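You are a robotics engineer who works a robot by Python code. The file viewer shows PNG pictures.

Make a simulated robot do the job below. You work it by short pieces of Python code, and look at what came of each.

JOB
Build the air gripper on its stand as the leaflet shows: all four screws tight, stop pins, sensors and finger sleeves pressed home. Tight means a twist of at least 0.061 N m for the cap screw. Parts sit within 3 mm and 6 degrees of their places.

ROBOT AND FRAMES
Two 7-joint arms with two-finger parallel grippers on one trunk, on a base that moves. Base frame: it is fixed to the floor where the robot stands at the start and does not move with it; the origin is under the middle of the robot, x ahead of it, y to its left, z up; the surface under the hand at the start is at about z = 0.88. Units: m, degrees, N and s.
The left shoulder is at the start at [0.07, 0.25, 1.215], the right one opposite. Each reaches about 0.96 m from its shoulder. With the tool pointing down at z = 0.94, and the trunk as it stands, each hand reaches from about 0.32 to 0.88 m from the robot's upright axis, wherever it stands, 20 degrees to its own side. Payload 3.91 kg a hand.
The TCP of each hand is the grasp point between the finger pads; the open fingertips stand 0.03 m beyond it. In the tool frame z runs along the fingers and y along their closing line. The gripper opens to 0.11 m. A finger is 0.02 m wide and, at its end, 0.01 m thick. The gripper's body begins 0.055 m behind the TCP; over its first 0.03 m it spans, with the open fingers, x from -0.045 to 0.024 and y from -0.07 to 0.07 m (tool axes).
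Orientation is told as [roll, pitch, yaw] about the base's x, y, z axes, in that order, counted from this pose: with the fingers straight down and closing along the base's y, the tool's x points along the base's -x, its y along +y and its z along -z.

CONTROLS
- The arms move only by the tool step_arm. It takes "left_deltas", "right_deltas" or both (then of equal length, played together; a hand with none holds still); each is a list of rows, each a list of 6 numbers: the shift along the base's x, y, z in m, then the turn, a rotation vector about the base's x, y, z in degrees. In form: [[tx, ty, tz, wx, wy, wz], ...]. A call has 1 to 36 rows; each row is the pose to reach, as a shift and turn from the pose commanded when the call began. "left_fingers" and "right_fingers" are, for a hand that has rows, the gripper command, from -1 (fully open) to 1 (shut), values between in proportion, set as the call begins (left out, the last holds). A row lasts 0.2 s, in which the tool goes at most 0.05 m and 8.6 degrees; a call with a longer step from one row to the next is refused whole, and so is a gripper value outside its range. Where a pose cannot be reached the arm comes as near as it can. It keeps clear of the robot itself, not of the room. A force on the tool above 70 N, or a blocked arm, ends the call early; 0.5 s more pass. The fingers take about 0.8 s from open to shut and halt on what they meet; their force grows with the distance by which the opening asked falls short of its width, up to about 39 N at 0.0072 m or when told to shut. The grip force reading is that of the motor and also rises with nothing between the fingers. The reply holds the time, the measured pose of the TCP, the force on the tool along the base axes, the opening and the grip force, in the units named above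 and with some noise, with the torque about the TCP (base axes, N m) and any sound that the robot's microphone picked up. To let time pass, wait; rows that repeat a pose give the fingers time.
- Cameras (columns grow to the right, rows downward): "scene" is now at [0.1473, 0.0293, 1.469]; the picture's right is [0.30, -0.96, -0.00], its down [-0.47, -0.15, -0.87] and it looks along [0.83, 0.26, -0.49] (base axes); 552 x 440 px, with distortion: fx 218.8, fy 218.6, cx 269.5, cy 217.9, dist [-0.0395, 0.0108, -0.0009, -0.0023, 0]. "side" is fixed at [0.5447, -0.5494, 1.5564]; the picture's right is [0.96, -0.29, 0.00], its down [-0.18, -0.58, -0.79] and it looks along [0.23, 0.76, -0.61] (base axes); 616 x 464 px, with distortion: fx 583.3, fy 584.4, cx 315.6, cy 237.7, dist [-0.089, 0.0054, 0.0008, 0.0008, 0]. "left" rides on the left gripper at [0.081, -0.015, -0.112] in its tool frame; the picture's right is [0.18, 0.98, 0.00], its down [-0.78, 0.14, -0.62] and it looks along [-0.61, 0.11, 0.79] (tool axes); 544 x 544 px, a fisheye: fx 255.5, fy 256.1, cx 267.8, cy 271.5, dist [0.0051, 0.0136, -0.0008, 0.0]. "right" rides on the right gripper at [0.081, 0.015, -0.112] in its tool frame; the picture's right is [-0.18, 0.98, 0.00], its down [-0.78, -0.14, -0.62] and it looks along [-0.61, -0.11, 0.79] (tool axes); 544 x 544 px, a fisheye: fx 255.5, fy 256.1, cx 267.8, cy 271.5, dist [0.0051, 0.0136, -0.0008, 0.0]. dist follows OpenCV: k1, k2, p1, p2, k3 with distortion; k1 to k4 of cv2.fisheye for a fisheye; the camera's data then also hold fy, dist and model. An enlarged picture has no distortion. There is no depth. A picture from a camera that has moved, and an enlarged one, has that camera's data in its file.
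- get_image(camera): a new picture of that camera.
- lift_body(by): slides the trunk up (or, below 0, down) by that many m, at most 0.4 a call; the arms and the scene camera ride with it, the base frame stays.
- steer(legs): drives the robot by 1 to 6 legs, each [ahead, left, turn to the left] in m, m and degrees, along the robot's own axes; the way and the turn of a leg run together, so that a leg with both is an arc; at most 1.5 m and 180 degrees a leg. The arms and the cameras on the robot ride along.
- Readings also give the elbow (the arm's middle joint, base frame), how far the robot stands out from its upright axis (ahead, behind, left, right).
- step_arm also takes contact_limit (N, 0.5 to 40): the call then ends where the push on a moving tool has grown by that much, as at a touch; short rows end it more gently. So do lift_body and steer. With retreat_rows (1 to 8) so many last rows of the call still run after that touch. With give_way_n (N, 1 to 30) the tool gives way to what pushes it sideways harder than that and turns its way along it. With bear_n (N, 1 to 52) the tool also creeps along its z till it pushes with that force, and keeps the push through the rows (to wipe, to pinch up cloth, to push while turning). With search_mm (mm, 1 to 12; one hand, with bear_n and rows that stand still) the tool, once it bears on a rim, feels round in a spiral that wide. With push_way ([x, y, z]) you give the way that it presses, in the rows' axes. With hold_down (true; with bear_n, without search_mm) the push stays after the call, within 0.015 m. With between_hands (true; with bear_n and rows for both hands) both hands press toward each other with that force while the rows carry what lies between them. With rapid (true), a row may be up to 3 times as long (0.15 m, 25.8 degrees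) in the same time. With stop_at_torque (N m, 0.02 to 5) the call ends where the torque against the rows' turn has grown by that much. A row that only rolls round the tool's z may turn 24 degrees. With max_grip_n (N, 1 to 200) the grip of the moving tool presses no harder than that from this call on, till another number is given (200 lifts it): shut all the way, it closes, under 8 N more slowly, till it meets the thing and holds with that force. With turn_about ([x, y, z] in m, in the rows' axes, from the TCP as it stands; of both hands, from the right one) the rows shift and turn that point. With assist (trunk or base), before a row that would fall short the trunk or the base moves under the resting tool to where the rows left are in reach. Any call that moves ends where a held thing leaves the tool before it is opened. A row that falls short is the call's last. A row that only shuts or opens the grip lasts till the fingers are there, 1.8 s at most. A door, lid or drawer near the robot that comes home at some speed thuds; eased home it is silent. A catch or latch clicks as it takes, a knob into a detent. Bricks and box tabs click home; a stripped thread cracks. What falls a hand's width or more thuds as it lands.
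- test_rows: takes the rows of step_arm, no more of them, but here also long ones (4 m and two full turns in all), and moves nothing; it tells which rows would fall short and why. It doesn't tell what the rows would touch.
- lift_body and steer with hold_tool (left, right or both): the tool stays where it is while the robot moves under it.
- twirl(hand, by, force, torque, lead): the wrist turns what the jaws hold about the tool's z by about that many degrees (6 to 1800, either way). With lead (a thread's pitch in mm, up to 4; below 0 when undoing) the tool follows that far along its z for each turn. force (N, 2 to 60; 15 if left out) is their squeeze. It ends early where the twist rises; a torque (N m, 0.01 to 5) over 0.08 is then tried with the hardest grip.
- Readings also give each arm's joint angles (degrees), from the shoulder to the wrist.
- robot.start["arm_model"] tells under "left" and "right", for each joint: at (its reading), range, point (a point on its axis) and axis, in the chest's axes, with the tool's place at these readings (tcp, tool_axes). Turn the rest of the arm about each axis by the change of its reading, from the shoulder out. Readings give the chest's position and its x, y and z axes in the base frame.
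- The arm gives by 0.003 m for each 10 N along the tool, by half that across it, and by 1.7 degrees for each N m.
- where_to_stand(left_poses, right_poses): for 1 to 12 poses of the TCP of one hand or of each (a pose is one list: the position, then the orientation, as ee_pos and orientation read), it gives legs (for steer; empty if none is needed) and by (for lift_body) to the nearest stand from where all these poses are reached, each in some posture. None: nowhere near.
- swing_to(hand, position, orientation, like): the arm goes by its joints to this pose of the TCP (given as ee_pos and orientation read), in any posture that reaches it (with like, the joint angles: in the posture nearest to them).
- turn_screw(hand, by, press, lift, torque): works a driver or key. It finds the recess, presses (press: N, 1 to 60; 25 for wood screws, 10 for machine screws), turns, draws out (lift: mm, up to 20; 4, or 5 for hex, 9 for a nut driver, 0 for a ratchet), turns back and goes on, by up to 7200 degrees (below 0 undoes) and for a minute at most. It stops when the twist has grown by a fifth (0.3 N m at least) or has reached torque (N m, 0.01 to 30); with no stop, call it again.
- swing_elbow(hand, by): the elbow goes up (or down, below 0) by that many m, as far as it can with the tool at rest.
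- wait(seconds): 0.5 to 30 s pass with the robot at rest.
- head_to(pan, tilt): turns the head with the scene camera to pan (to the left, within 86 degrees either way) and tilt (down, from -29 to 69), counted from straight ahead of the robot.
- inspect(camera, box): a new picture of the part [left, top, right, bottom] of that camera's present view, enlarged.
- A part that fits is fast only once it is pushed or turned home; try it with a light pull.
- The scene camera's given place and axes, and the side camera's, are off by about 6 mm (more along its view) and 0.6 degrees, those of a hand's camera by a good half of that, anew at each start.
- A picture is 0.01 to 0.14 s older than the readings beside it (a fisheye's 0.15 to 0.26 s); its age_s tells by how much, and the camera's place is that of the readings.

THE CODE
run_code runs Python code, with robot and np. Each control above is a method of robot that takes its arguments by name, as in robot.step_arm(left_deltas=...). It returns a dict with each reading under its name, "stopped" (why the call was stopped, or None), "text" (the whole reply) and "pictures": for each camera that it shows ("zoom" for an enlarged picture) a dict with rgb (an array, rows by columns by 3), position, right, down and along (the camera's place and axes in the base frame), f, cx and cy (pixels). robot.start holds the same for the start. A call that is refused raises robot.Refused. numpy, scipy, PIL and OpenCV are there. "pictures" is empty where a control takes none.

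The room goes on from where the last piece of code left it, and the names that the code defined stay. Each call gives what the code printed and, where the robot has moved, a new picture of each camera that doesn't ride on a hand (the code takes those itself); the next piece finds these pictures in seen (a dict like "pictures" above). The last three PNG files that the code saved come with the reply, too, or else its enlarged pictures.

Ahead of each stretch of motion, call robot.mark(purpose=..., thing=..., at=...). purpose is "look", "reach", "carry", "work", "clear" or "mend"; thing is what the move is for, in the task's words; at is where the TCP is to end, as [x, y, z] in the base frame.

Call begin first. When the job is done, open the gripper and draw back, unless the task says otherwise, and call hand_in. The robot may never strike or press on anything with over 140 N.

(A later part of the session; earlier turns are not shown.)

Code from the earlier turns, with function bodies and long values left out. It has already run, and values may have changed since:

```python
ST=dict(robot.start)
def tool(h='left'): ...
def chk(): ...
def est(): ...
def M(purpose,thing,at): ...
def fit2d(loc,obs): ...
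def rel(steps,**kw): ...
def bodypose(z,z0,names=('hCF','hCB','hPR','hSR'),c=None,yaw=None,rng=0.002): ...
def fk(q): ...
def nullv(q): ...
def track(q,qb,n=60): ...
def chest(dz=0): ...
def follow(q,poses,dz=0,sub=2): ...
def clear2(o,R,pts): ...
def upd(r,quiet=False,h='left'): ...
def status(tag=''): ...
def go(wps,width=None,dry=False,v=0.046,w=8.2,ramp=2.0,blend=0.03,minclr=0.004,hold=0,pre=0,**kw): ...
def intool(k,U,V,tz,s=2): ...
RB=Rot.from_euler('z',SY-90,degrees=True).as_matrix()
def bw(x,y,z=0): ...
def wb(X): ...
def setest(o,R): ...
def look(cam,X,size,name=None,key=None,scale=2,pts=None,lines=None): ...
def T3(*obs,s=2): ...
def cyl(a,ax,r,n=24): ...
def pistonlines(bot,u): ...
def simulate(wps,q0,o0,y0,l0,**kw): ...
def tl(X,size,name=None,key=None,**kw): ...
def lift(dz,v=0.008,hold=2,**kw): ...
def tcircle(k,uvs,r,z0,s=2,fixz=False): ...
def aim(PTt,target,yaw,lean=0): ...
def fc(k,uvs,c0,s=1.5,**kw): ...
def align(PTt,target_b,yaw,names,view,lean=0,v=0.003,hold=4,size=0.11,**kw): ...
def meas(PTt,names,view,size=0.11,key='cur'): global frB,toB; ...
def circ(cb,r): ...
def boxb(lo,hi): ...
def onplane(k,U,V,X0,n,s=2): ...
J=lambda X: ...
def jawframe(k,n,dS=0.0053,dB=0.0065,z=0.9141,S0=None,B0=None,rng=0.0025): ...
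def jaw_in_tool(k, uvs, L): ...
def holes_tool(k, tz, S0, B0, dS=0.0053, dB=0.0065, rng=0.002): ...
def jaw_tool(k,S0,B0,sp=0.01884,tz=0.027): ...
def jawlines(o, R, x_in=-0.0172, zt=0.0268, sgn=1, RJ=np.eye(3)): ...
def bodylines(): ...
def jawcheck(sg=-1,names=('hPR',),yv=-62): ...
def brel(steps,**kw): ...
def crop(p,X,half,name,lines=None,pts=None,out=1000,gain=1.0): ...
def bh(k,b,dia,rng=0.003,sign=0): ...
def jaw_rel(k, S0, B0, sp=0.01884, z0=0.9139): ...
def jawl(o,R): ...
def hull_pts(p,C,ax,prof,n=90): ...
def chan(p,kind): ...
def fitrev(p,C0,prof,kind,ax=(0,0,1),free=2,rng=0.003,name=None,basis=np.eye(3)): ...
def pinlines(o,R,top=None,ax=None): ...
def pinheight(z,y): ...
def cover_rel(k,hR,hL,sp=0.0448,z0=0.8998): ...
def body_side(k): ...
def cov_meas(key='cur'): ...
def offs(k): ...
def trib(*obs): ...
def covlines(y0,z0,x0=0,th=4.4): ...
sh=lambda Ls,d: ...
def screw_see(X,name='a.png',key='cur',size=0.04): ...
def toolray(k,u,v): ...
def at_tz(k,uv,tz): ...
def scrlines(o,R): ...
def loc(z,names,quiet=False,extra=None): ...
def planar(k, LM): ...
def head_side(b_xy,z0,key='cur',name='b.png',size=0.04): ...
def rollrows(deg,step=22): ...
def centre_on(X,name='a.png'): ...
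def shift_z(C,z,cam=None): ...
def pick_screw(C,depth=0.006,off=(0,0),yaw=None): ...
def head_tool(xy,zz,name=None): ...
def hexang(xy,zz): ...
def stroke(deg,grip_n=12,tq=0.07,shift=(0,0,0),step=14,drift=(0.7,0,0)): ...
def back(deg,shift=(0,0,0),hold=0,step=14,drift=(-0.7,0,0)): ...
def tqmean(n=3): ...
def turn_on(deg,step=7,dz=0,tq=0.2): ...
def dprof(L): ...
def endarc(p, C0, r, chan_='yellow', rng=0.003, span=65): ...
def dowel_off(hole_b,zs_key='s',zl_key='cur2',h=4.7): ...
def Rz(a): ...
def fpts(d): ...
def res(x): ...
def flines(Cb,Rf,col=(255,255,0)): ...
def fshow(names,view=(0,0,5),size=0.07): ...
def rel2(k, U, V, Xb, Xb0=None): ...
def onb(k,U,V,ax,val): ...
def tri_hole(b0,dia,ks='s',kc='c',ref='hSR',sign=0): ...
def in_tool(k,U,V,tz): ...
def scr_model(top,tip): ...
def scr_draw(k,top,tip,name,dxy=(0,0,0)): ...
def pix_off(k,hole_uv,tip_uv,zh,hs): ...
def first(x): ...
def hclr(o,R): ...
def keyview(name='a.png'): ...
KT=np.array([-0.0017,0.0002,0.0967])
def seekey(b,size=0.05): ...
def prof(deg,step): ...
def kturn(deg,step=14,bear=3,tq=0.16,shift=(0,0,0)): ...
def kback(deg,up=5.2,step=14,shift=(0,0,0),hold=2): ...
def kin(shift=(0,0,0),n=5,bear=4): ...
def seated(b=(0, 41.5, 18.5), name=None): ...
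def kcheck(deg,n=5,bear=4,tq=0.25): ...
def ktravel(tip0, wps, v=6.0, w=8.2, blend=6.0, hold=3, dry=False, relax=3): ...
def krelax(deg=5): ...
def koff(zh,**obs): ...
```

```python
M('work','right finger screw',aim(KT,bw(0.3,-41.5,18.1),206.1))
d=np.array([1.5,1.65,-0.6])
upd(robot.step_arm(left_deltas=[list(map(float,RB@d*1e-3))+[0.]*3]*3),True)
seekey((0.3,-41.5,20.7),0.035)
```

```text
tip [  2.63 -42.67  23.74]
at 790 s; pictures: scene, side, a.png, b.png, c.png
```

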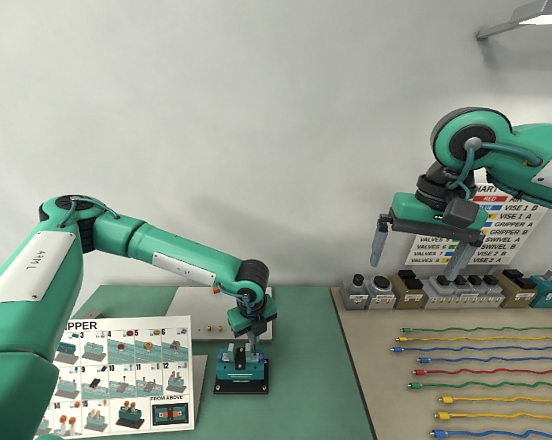

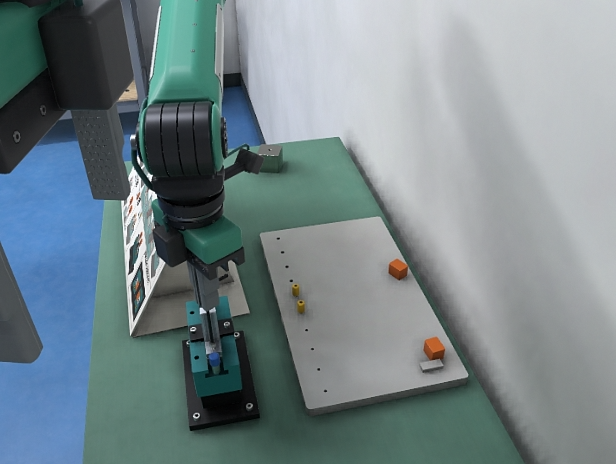

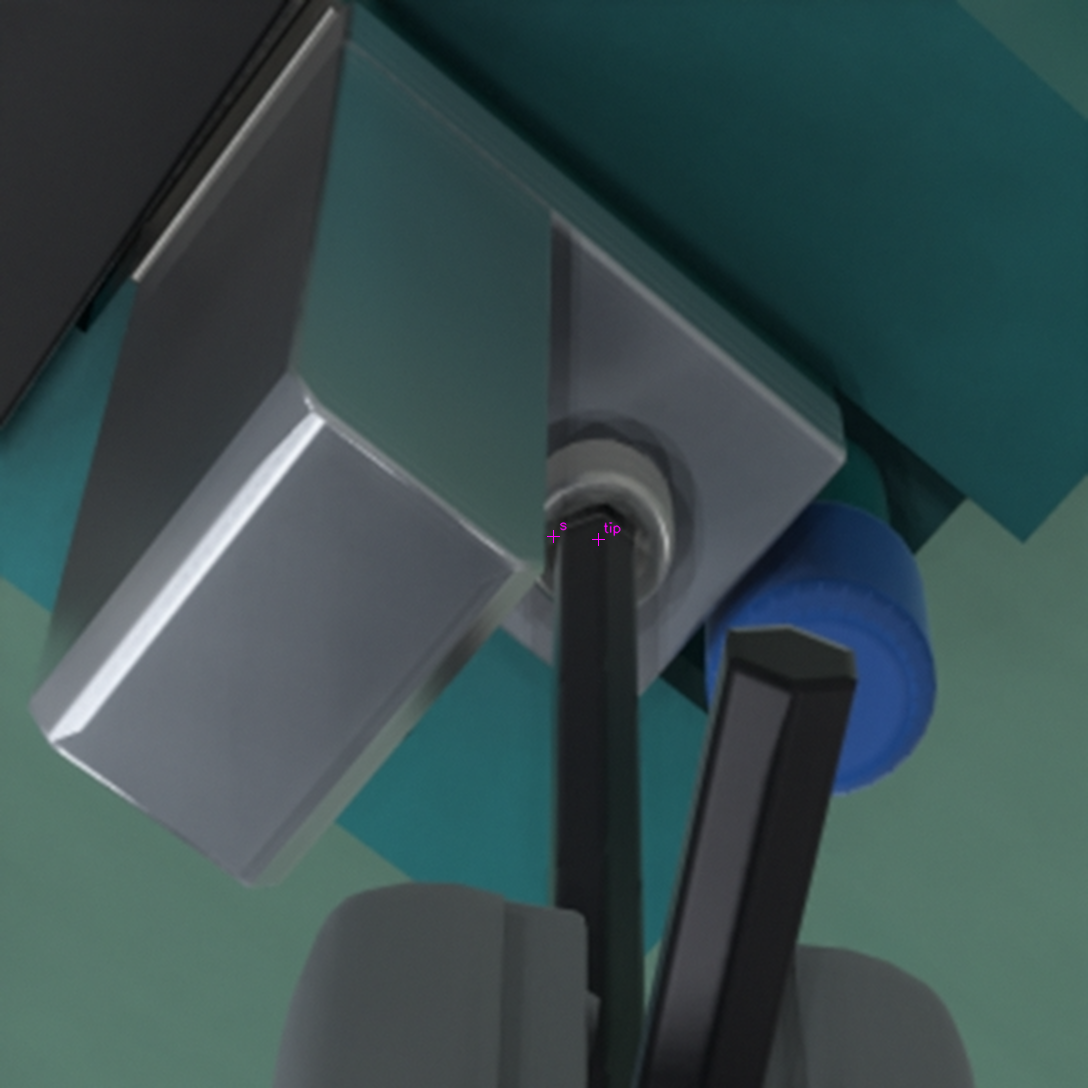

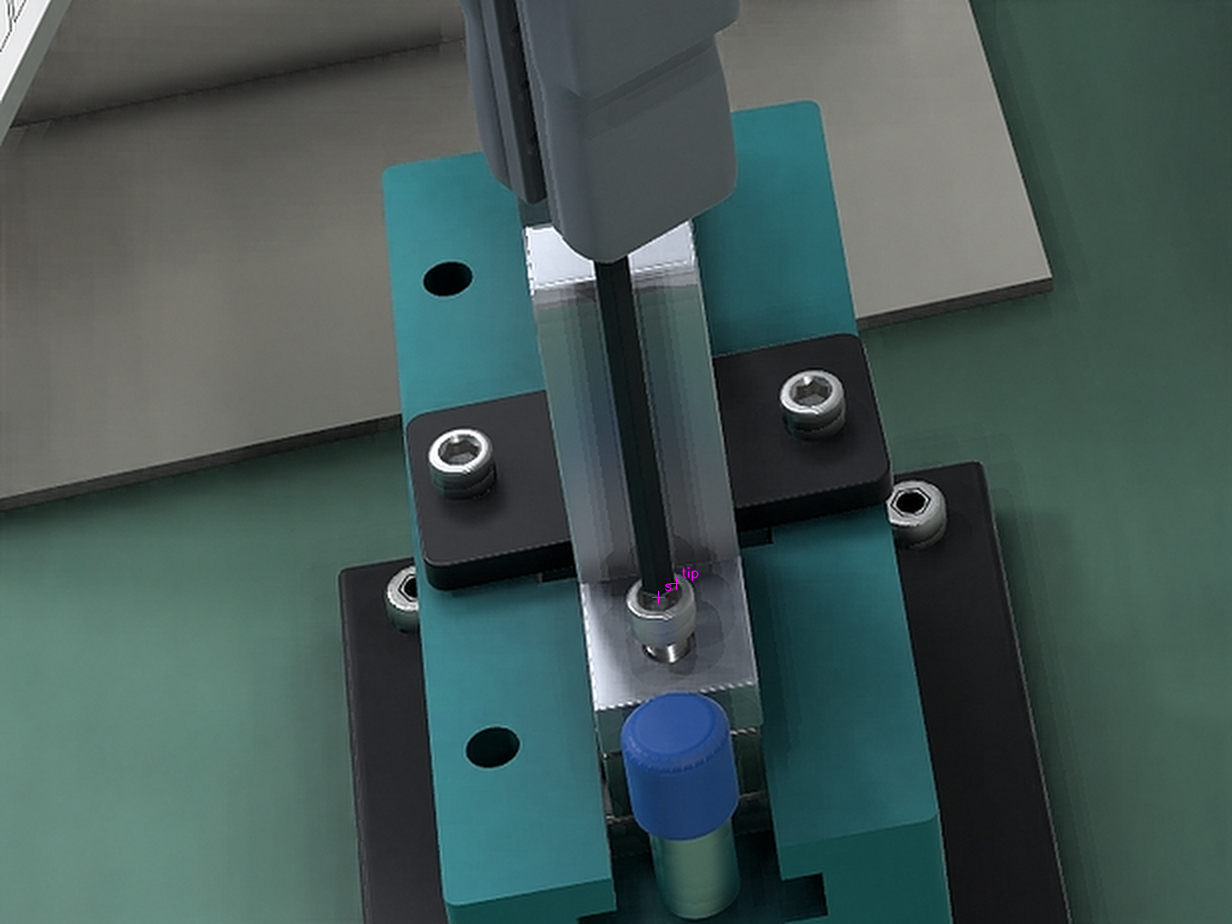

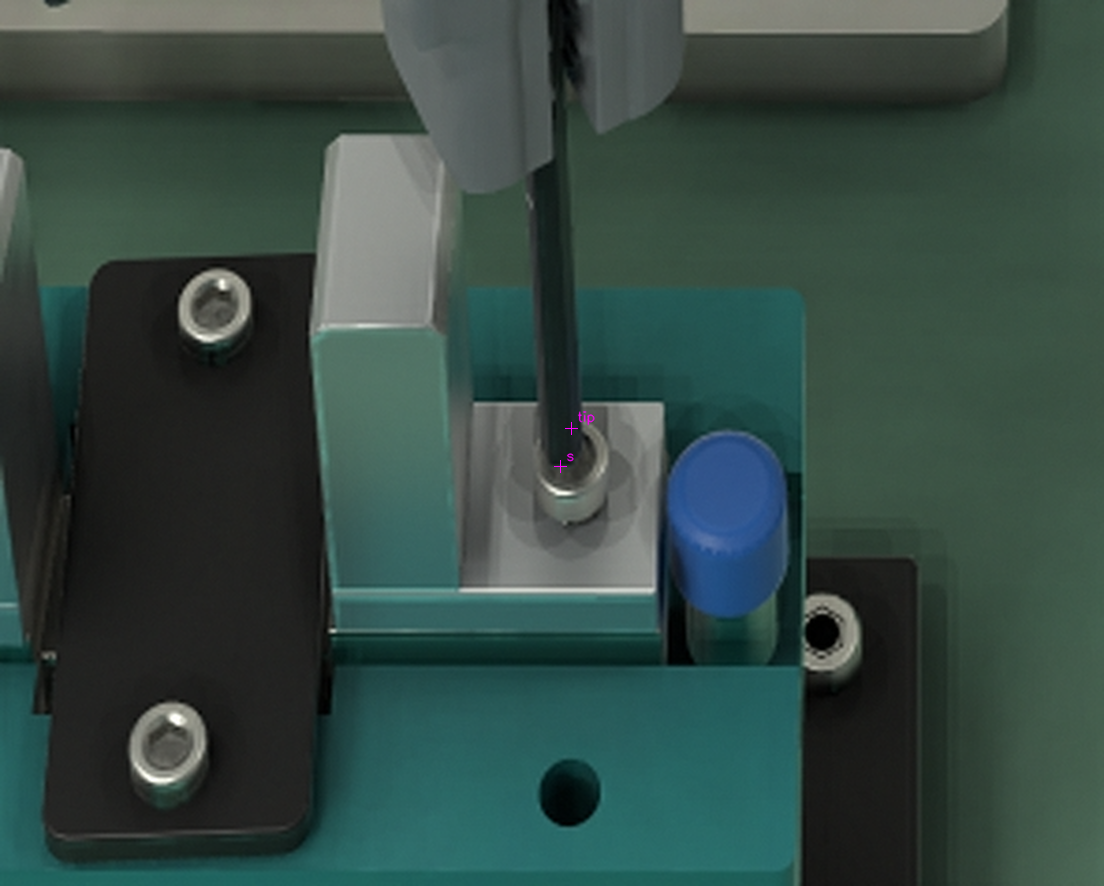

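```python
x=koff(20.7,cur=((597,551),(598,548)),c=((571,461),(561,447)),s=((662,596),(657,583)))
kin((-x[0]*0.8,-x[1]*0.8,-0.3))
seekey((0.3,-41.5,20.7),0.035)
```

```text
tip - socket [0.28 0.74 1.73] res [-0.41  0.23 -0.23 -0.33  0.65  0.09]
t 791.3  | pos [ 0.5683 -0.0261  1.0965] F [0.2, 0.2, 4.1] mean [0.35, 0.02, 0.63] T [0.04, 0.0, 0.01] w 0.0035 g 38.8
  tool [ 0.5693 -0.0266  1.0962] tipz 1.0662 yaw 205.56 lean 0.02 side 0.04 clr [0.139 0.1   0.281] J [  97   41 -114  123  -96   71  127]
sank [-0.8 -1.5 -4.5]
tip [  1.18 -42.79  20.06]
at 791 s; pictures: scene, side, a.png, b.png, c.png
```

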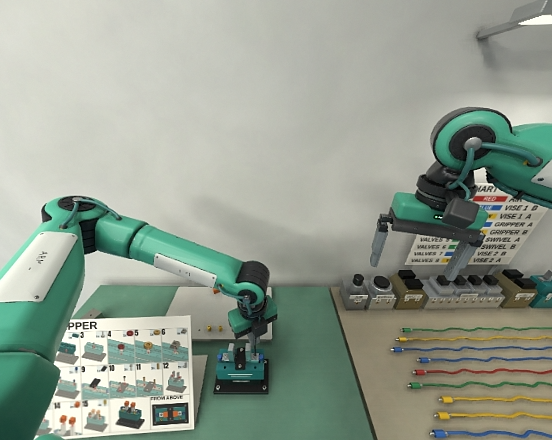

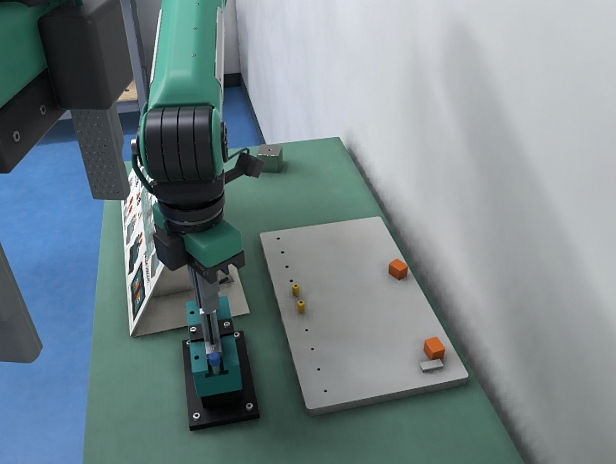

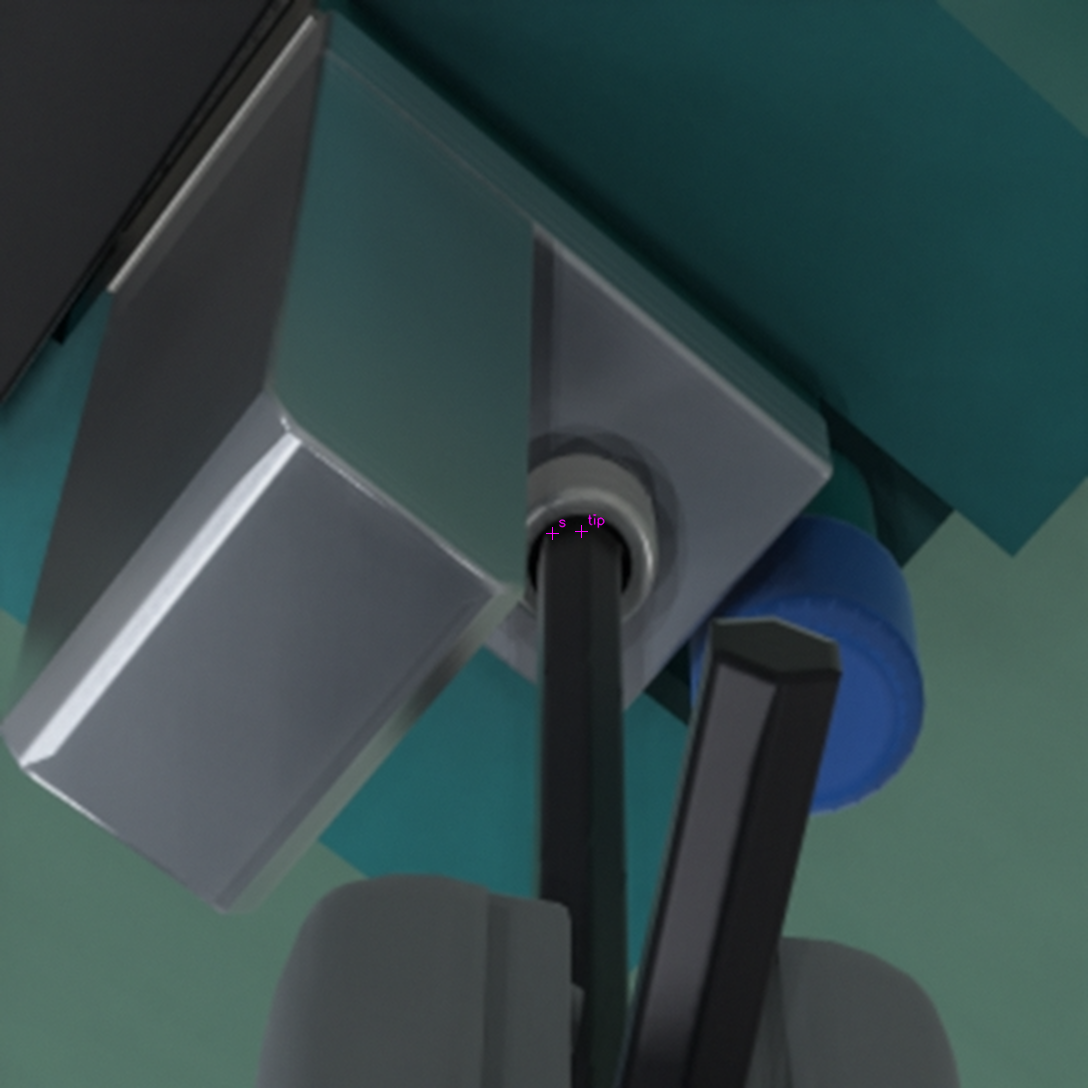

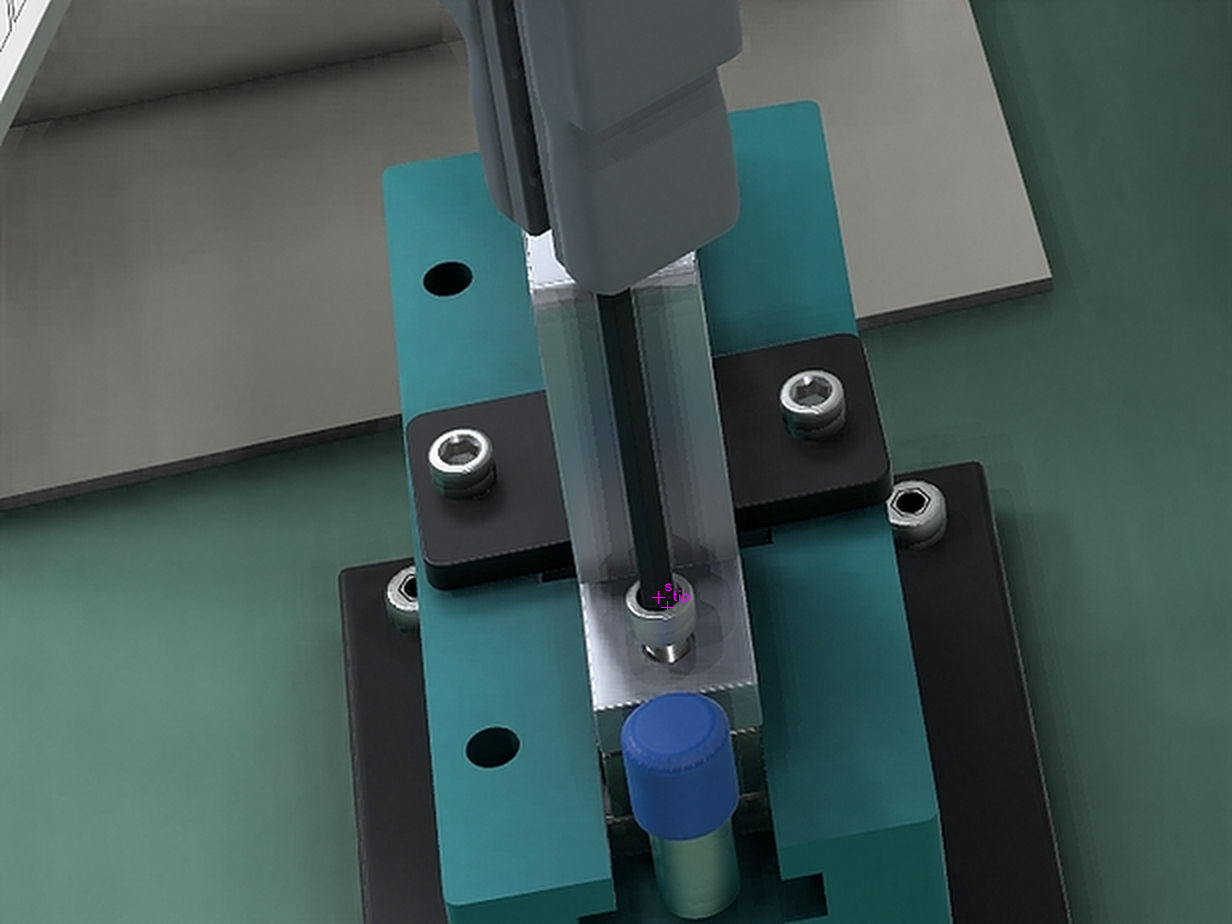

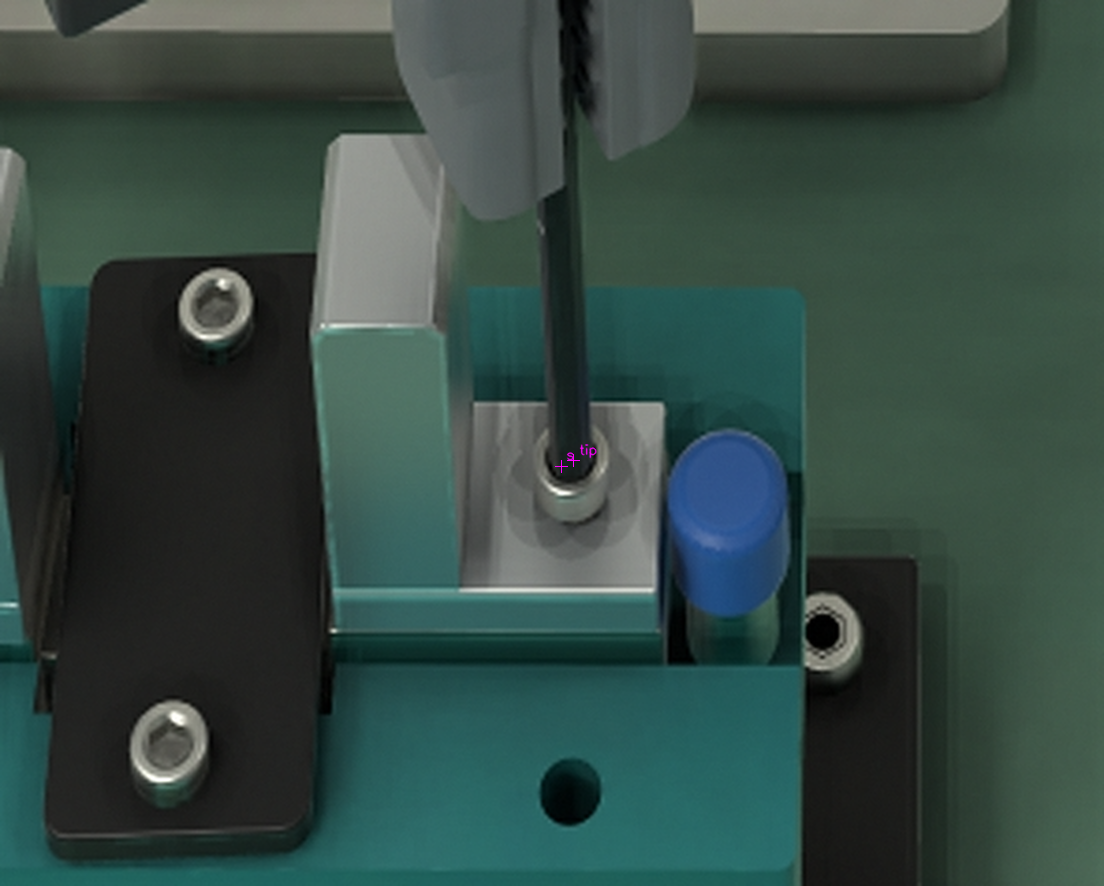

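```python
print((in_tool('cur',580,566,0.0941)*1e3).round(2))
KT=np.array([-0.0021,0.0002,0.0967]); KA=np.array([-0.0016,0.0005,0.0967])
r=kturn(280,shift=(0.0,0.0,0))
look('scene',bw(0,-42,28),0.08,'d.png','c0')
if not r.get('stopped') and abs(ST['left_torque'][1])<0.3 and ST['left_torque'][2]<0.06:
    r=kback(303,shift=(0.2,0,0))
seekey((0.3,-41.5,20.1),0.035)
```

```text
[-2.59  0.28 94.1 ]
t 796.0  | pos [ 0.5662 -0.026   1.0959] F [0.6, 0.3, 3.7] mean None T [0.05, 0.03, -0.01] w 0.0035 g 39.2
  tool [ 0.5651 -0.0269  1.0943] tipz 1.0643 yaw -74.26 lean -0.55 side -0.10 clr [0.139 0.095 0.319] J [  98   41 -114  123  -96   71 -152]
t 801.6  | pos [ 0.5678 -0.0276  1.0993] F [1.1, -0.5, 0.3] mean [0.37, -0.46, -0.01] T [-0.01, -0.04, 0.02] w 0.0035 g 39.4
  tool [ 0.5686 -0.0264  1.0992] tipz 1.0692 yaw 228.82 lean -0.02 side -0.34 clr [0.126 0.079 0.309] J [  89   43 -103  123  -98   79  150]
tip [  0.22 -42.96  23.11]
at 802 s; pictures: scene, side, a.png, b.png, c.png
```

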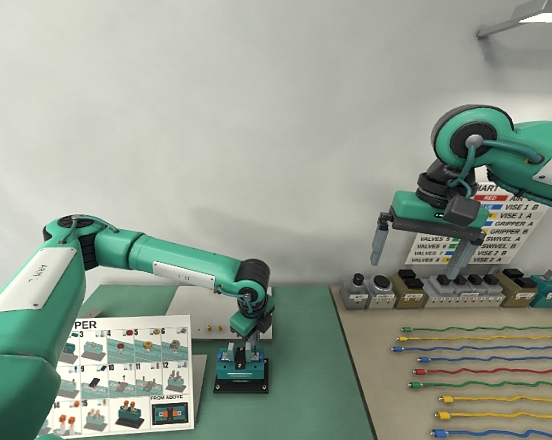

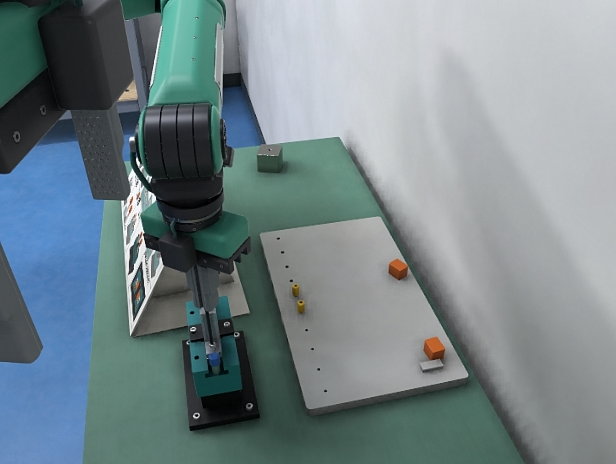

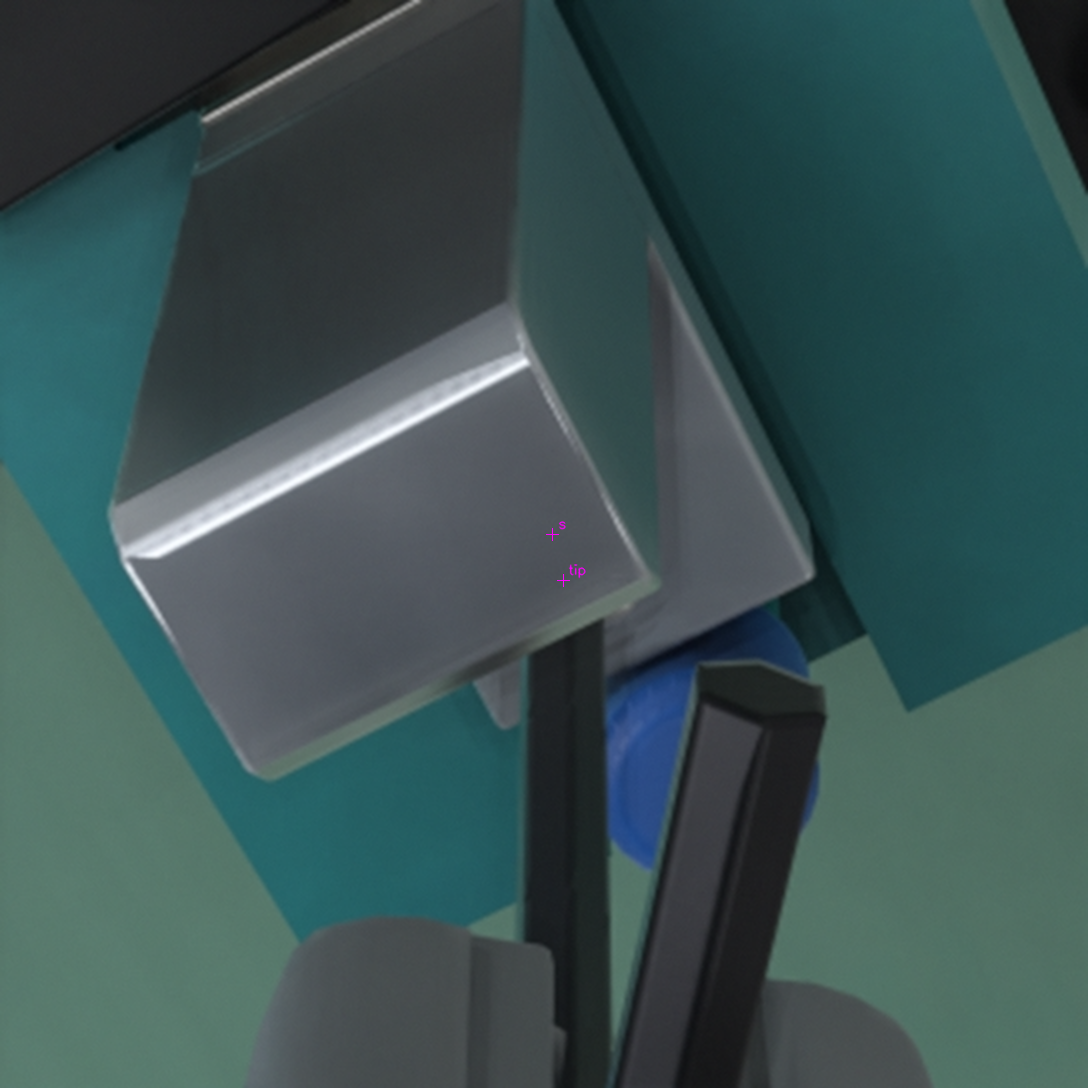

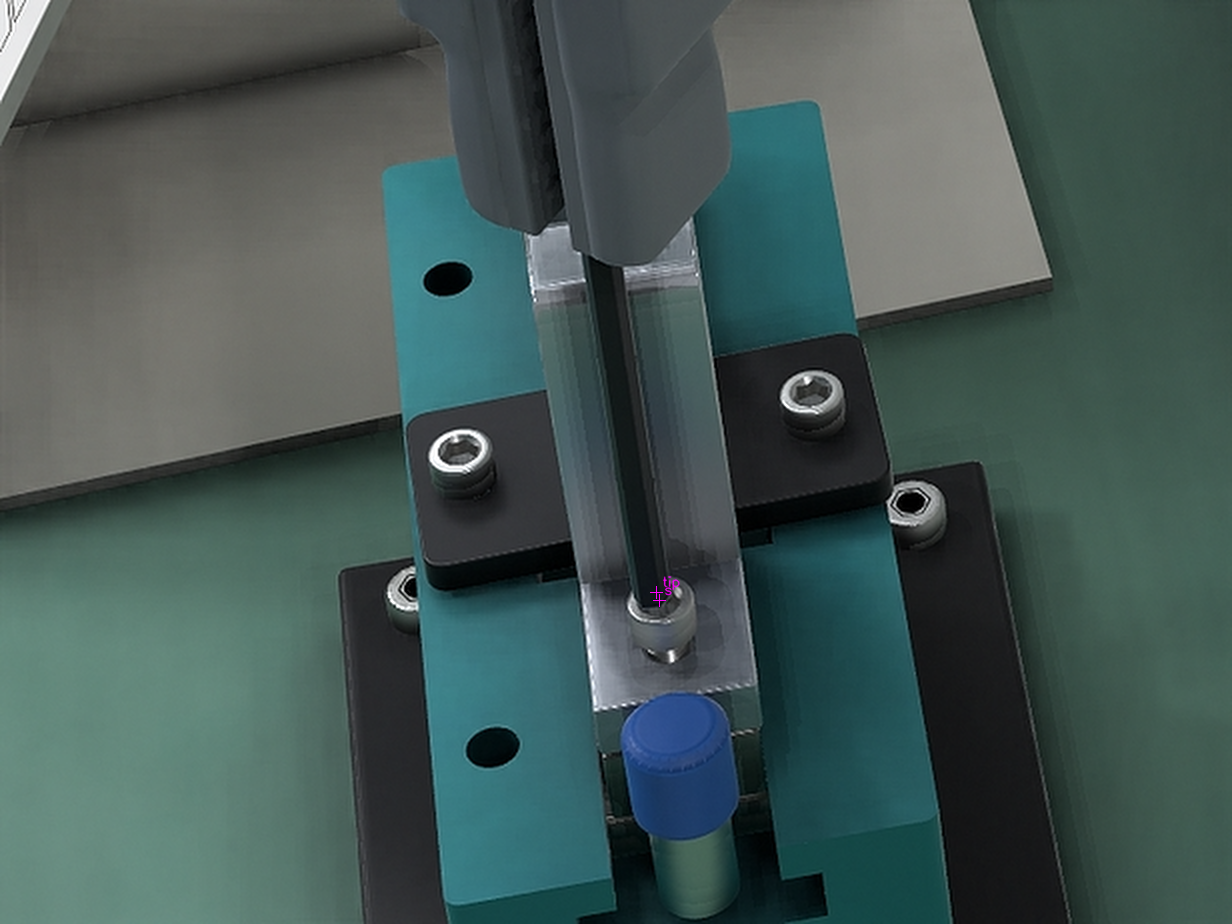

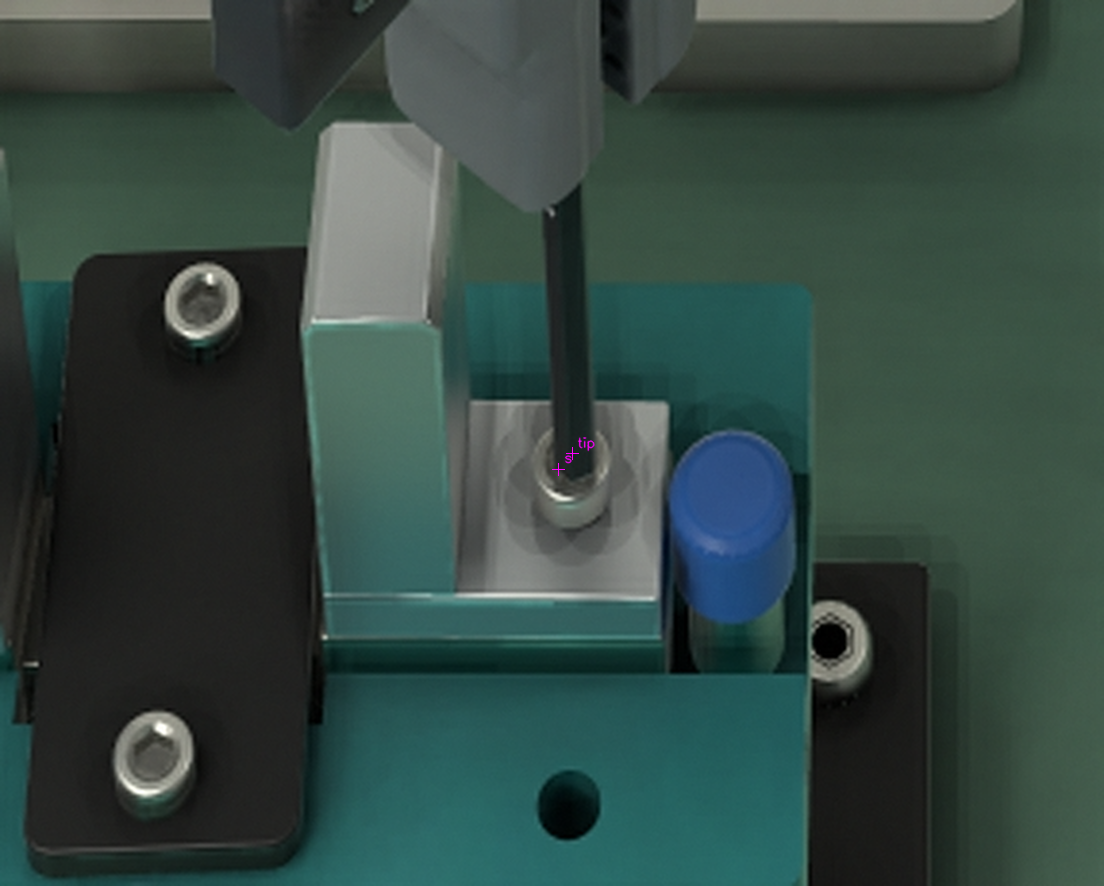

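```python
x=koff(20.1,c=((571,465),(574,461)),s=((662,602),(652,597)))
kin((-x[0]*0.85,-x[1]*0.8,-0.2))
def seek2(b):
    o,R=tool()
    look('side',bw(b[0],b[1],b[2]+5),0.06,'b.png','s',pts={'s':bw(*b)})
    look('scene',bw(b[0],b[1],b[2]+5),0.07,'c.png','c',pts={'s':bw(*b)})
seek2((0.3,-41.5,20.1))
```

```text
tip - socket [-0.85 -0.53  1.9 ] res [-0.23 -0.15  0.23  0.15]
t 803.4  | pos [ 0.568  -0.0267  1.0951] F [-0.6, 1.1, 3.8] mean [-0.01, -0.09, 0.72] T [0.05, 0.01, -0.03] w 0.0035 g 39.1
  tool [ 0.57   -0.0273  1.0956] tipz 1.0656 yaw 228.70 lean -0.15 side -0.26 clr [0.123 0.077 0.308] J [  89   43 -103  123  -99   79  149]
sank [ 0.2  0.9 -4.2]
at 803 s; pictures: scene, side, b.png, c.png
```

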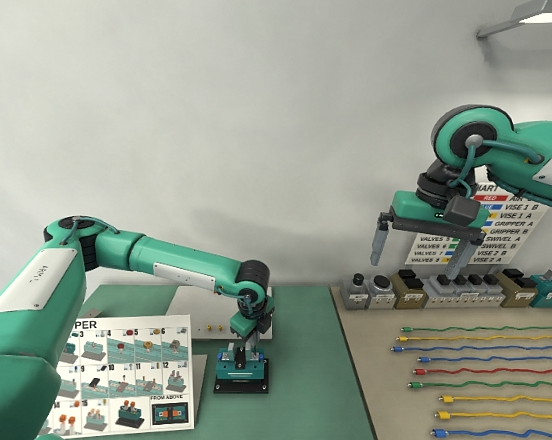

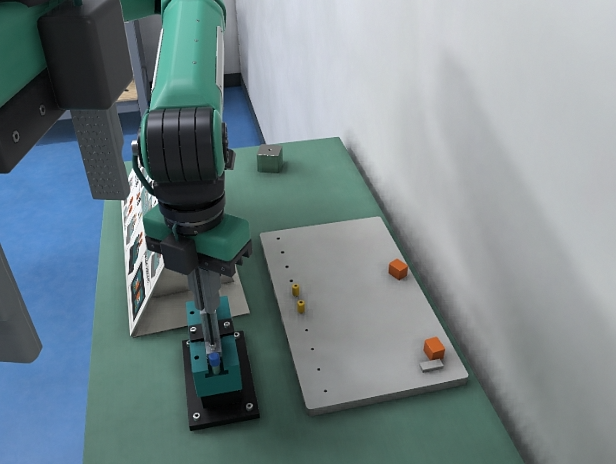

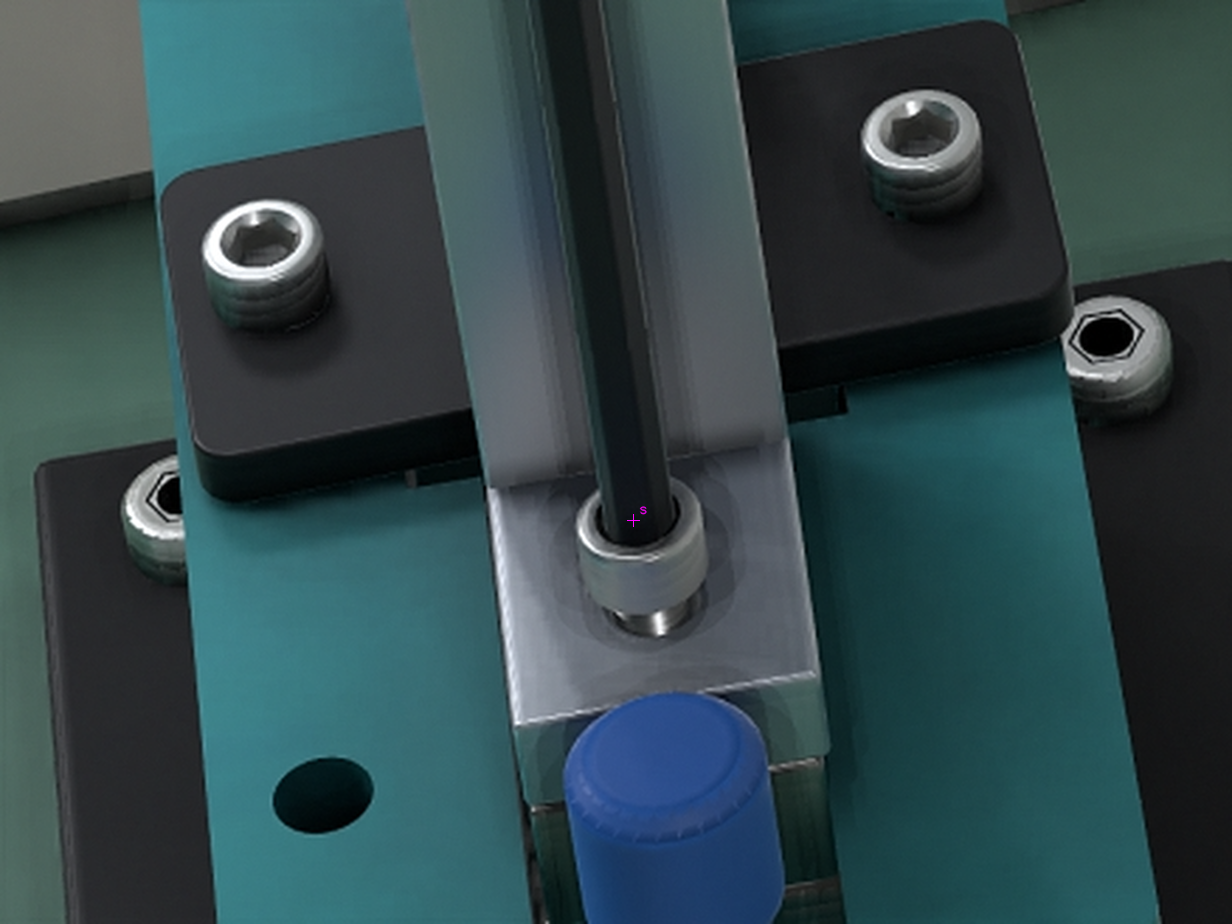

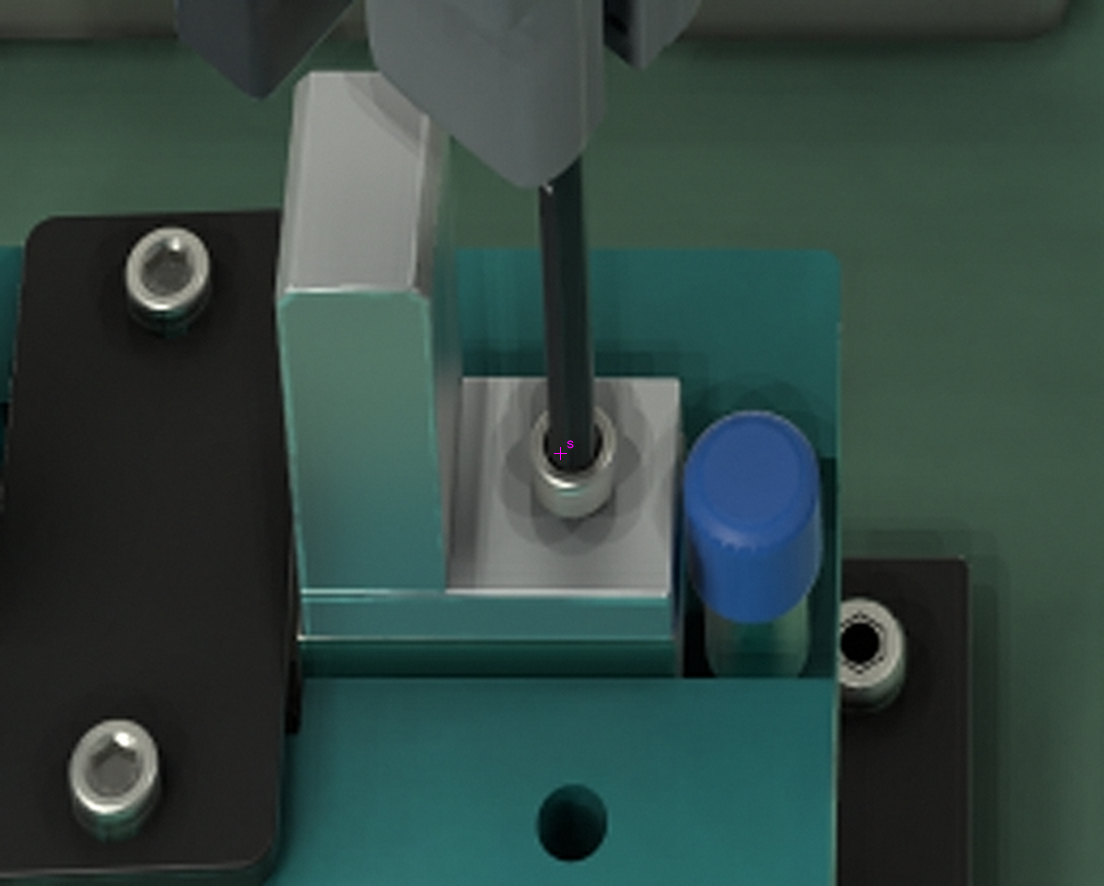

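```python
def cyc(deg=303,back=303,s1=(-0.3,0,0),s2=(0.8,0.2,0),tq=0.15):
    r=kturn(deg,shift=s1,tq=tq)
    if not r.get('stopped') and abs(ST['left_torque'][1])<0.3 and ST['left_torque'][2]<0.06:
        r=kback(back,shift=s2)
    return r
cyc(303,303)
seek2((0.3,-41.5,19.4))
```

```text
t 808.4  | pos [ 0.565  -0.0257  1.0942] F [-0.8, 1.6, 2.5] mean None T [0.03, 0.09, -0.01] w 0.0035 g 39.1
  tool [ 0.566  -0.0255  1.0939] tipz 1.0639 yaw -74.42 lean -0.36 side 0.17 clr [0.129 0.093 0.319] J [  93   42 -108  123  -98   76 -152]
t 813.9  | pos [ 0.5683 -0.024   1.1001] F [-0.4, 0.7, 1.1] mean [0.08, 0.08, -0.02] T [-0.02, -0.03, -0.02] w 0.0035 g 39.7
  tool [ 0.5695 -0.0243  1.0985] tipz 1.0685 yaw 228.54 lean 0.01 side -0.02 clr [0.111 0.077 0.308] J [  80   45  -94  123 -102   85  148]
at 814 s; pictures: scene, side, b.png, c.png
```

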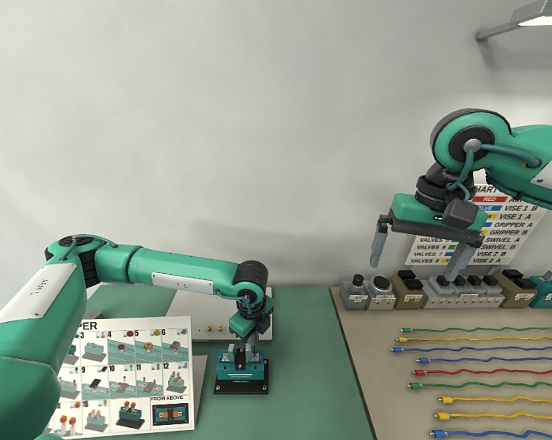

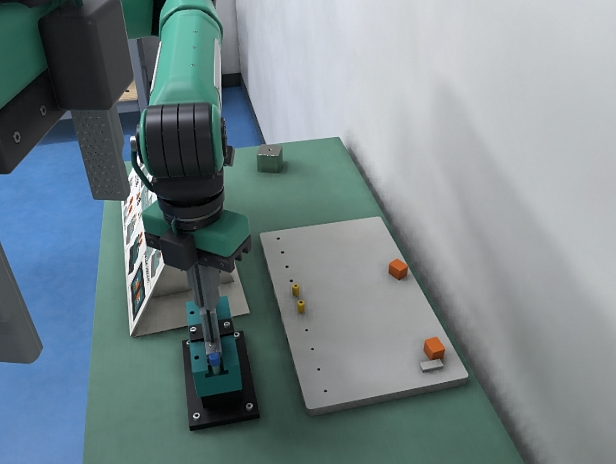

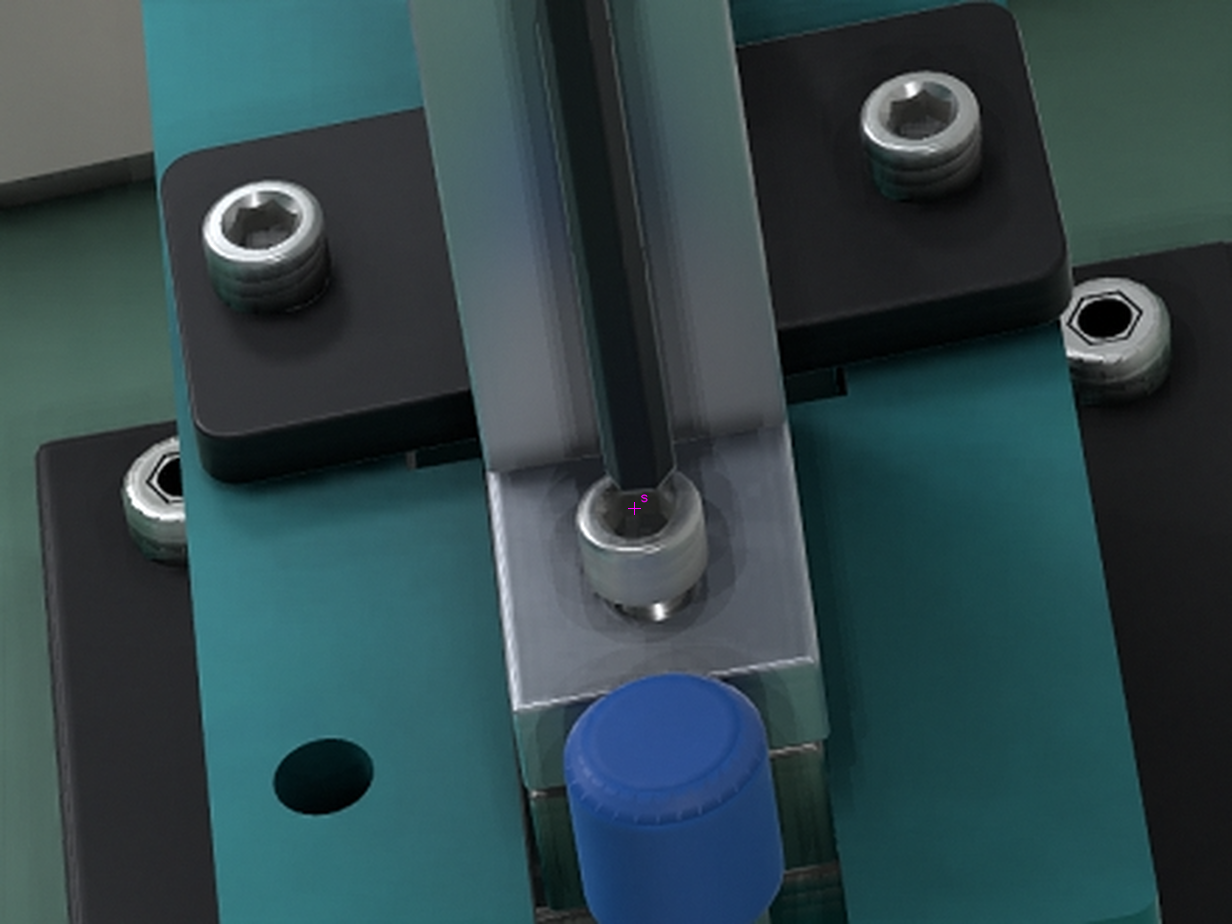

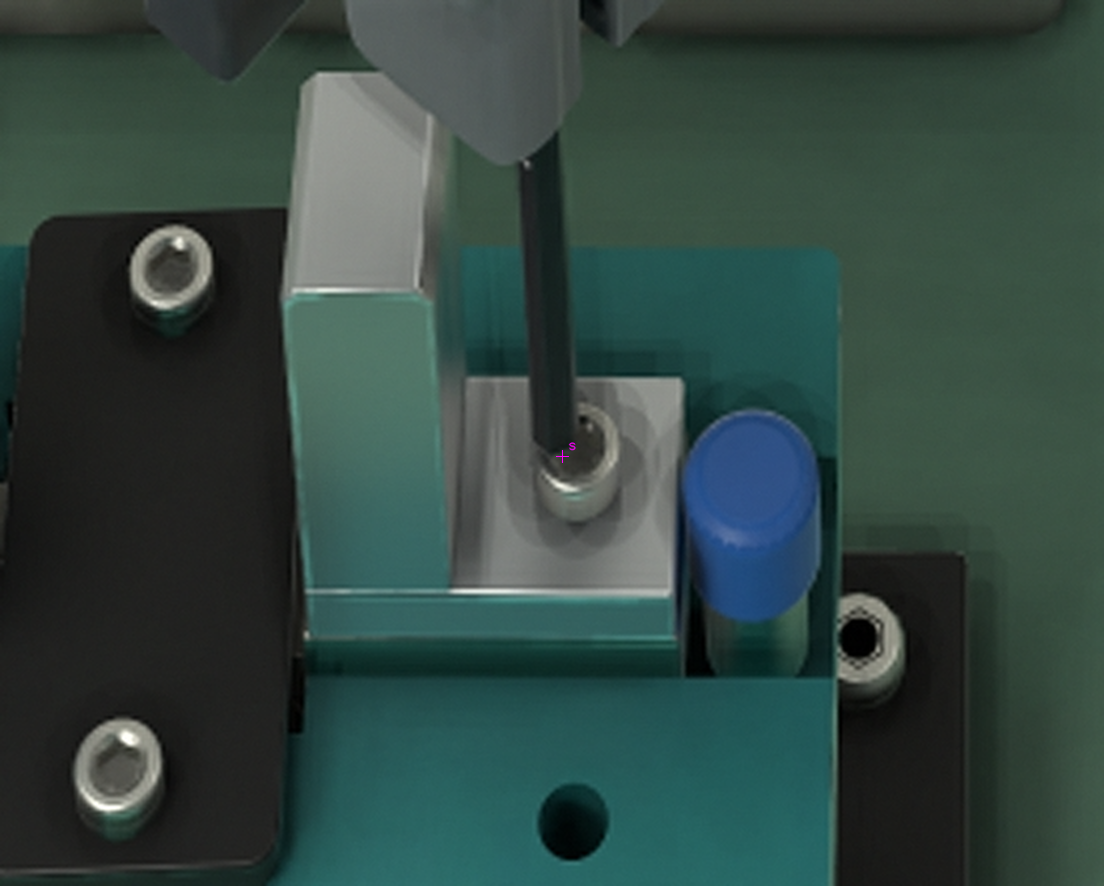

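```python
x=koff(19.4,c=((579,448),(555,436)),s=((641,511),(640,470)))
d=np.array([-x[0]*0.85,-x[1]*0.9,-0.2])
upd(robot.step_arm(left_deltas=[list(map(float,RB@d*1e-3))+[0.]*3]*2),True)
kin()
seek2((0.3,-41.5,19.4))
```

```text
tip - socket [0.3  2.26 1.46] res [-0.01 -0.    0.01  0.  ]
t 815.9  | pos [ 0.5679 -0.0274  1.0953] F [-0.4, 0.8, 0.0] mean [0.05, 0.38, 1.74] T [0.06, 0.04, 0.0] w 0.0035 g 38.7
  tool [ 0.5697 -0.0267  1.096 ] tipz 1.0660 yaw 228.92 lean -0.17 side -0.11 clr [0.109 0.077 0.309] J [  80   44  -94  123 -102   85  149]
sank [ 1.  -1.6 -3. ]
at 816 s; pictures: scene, side, b.png, c.png
```

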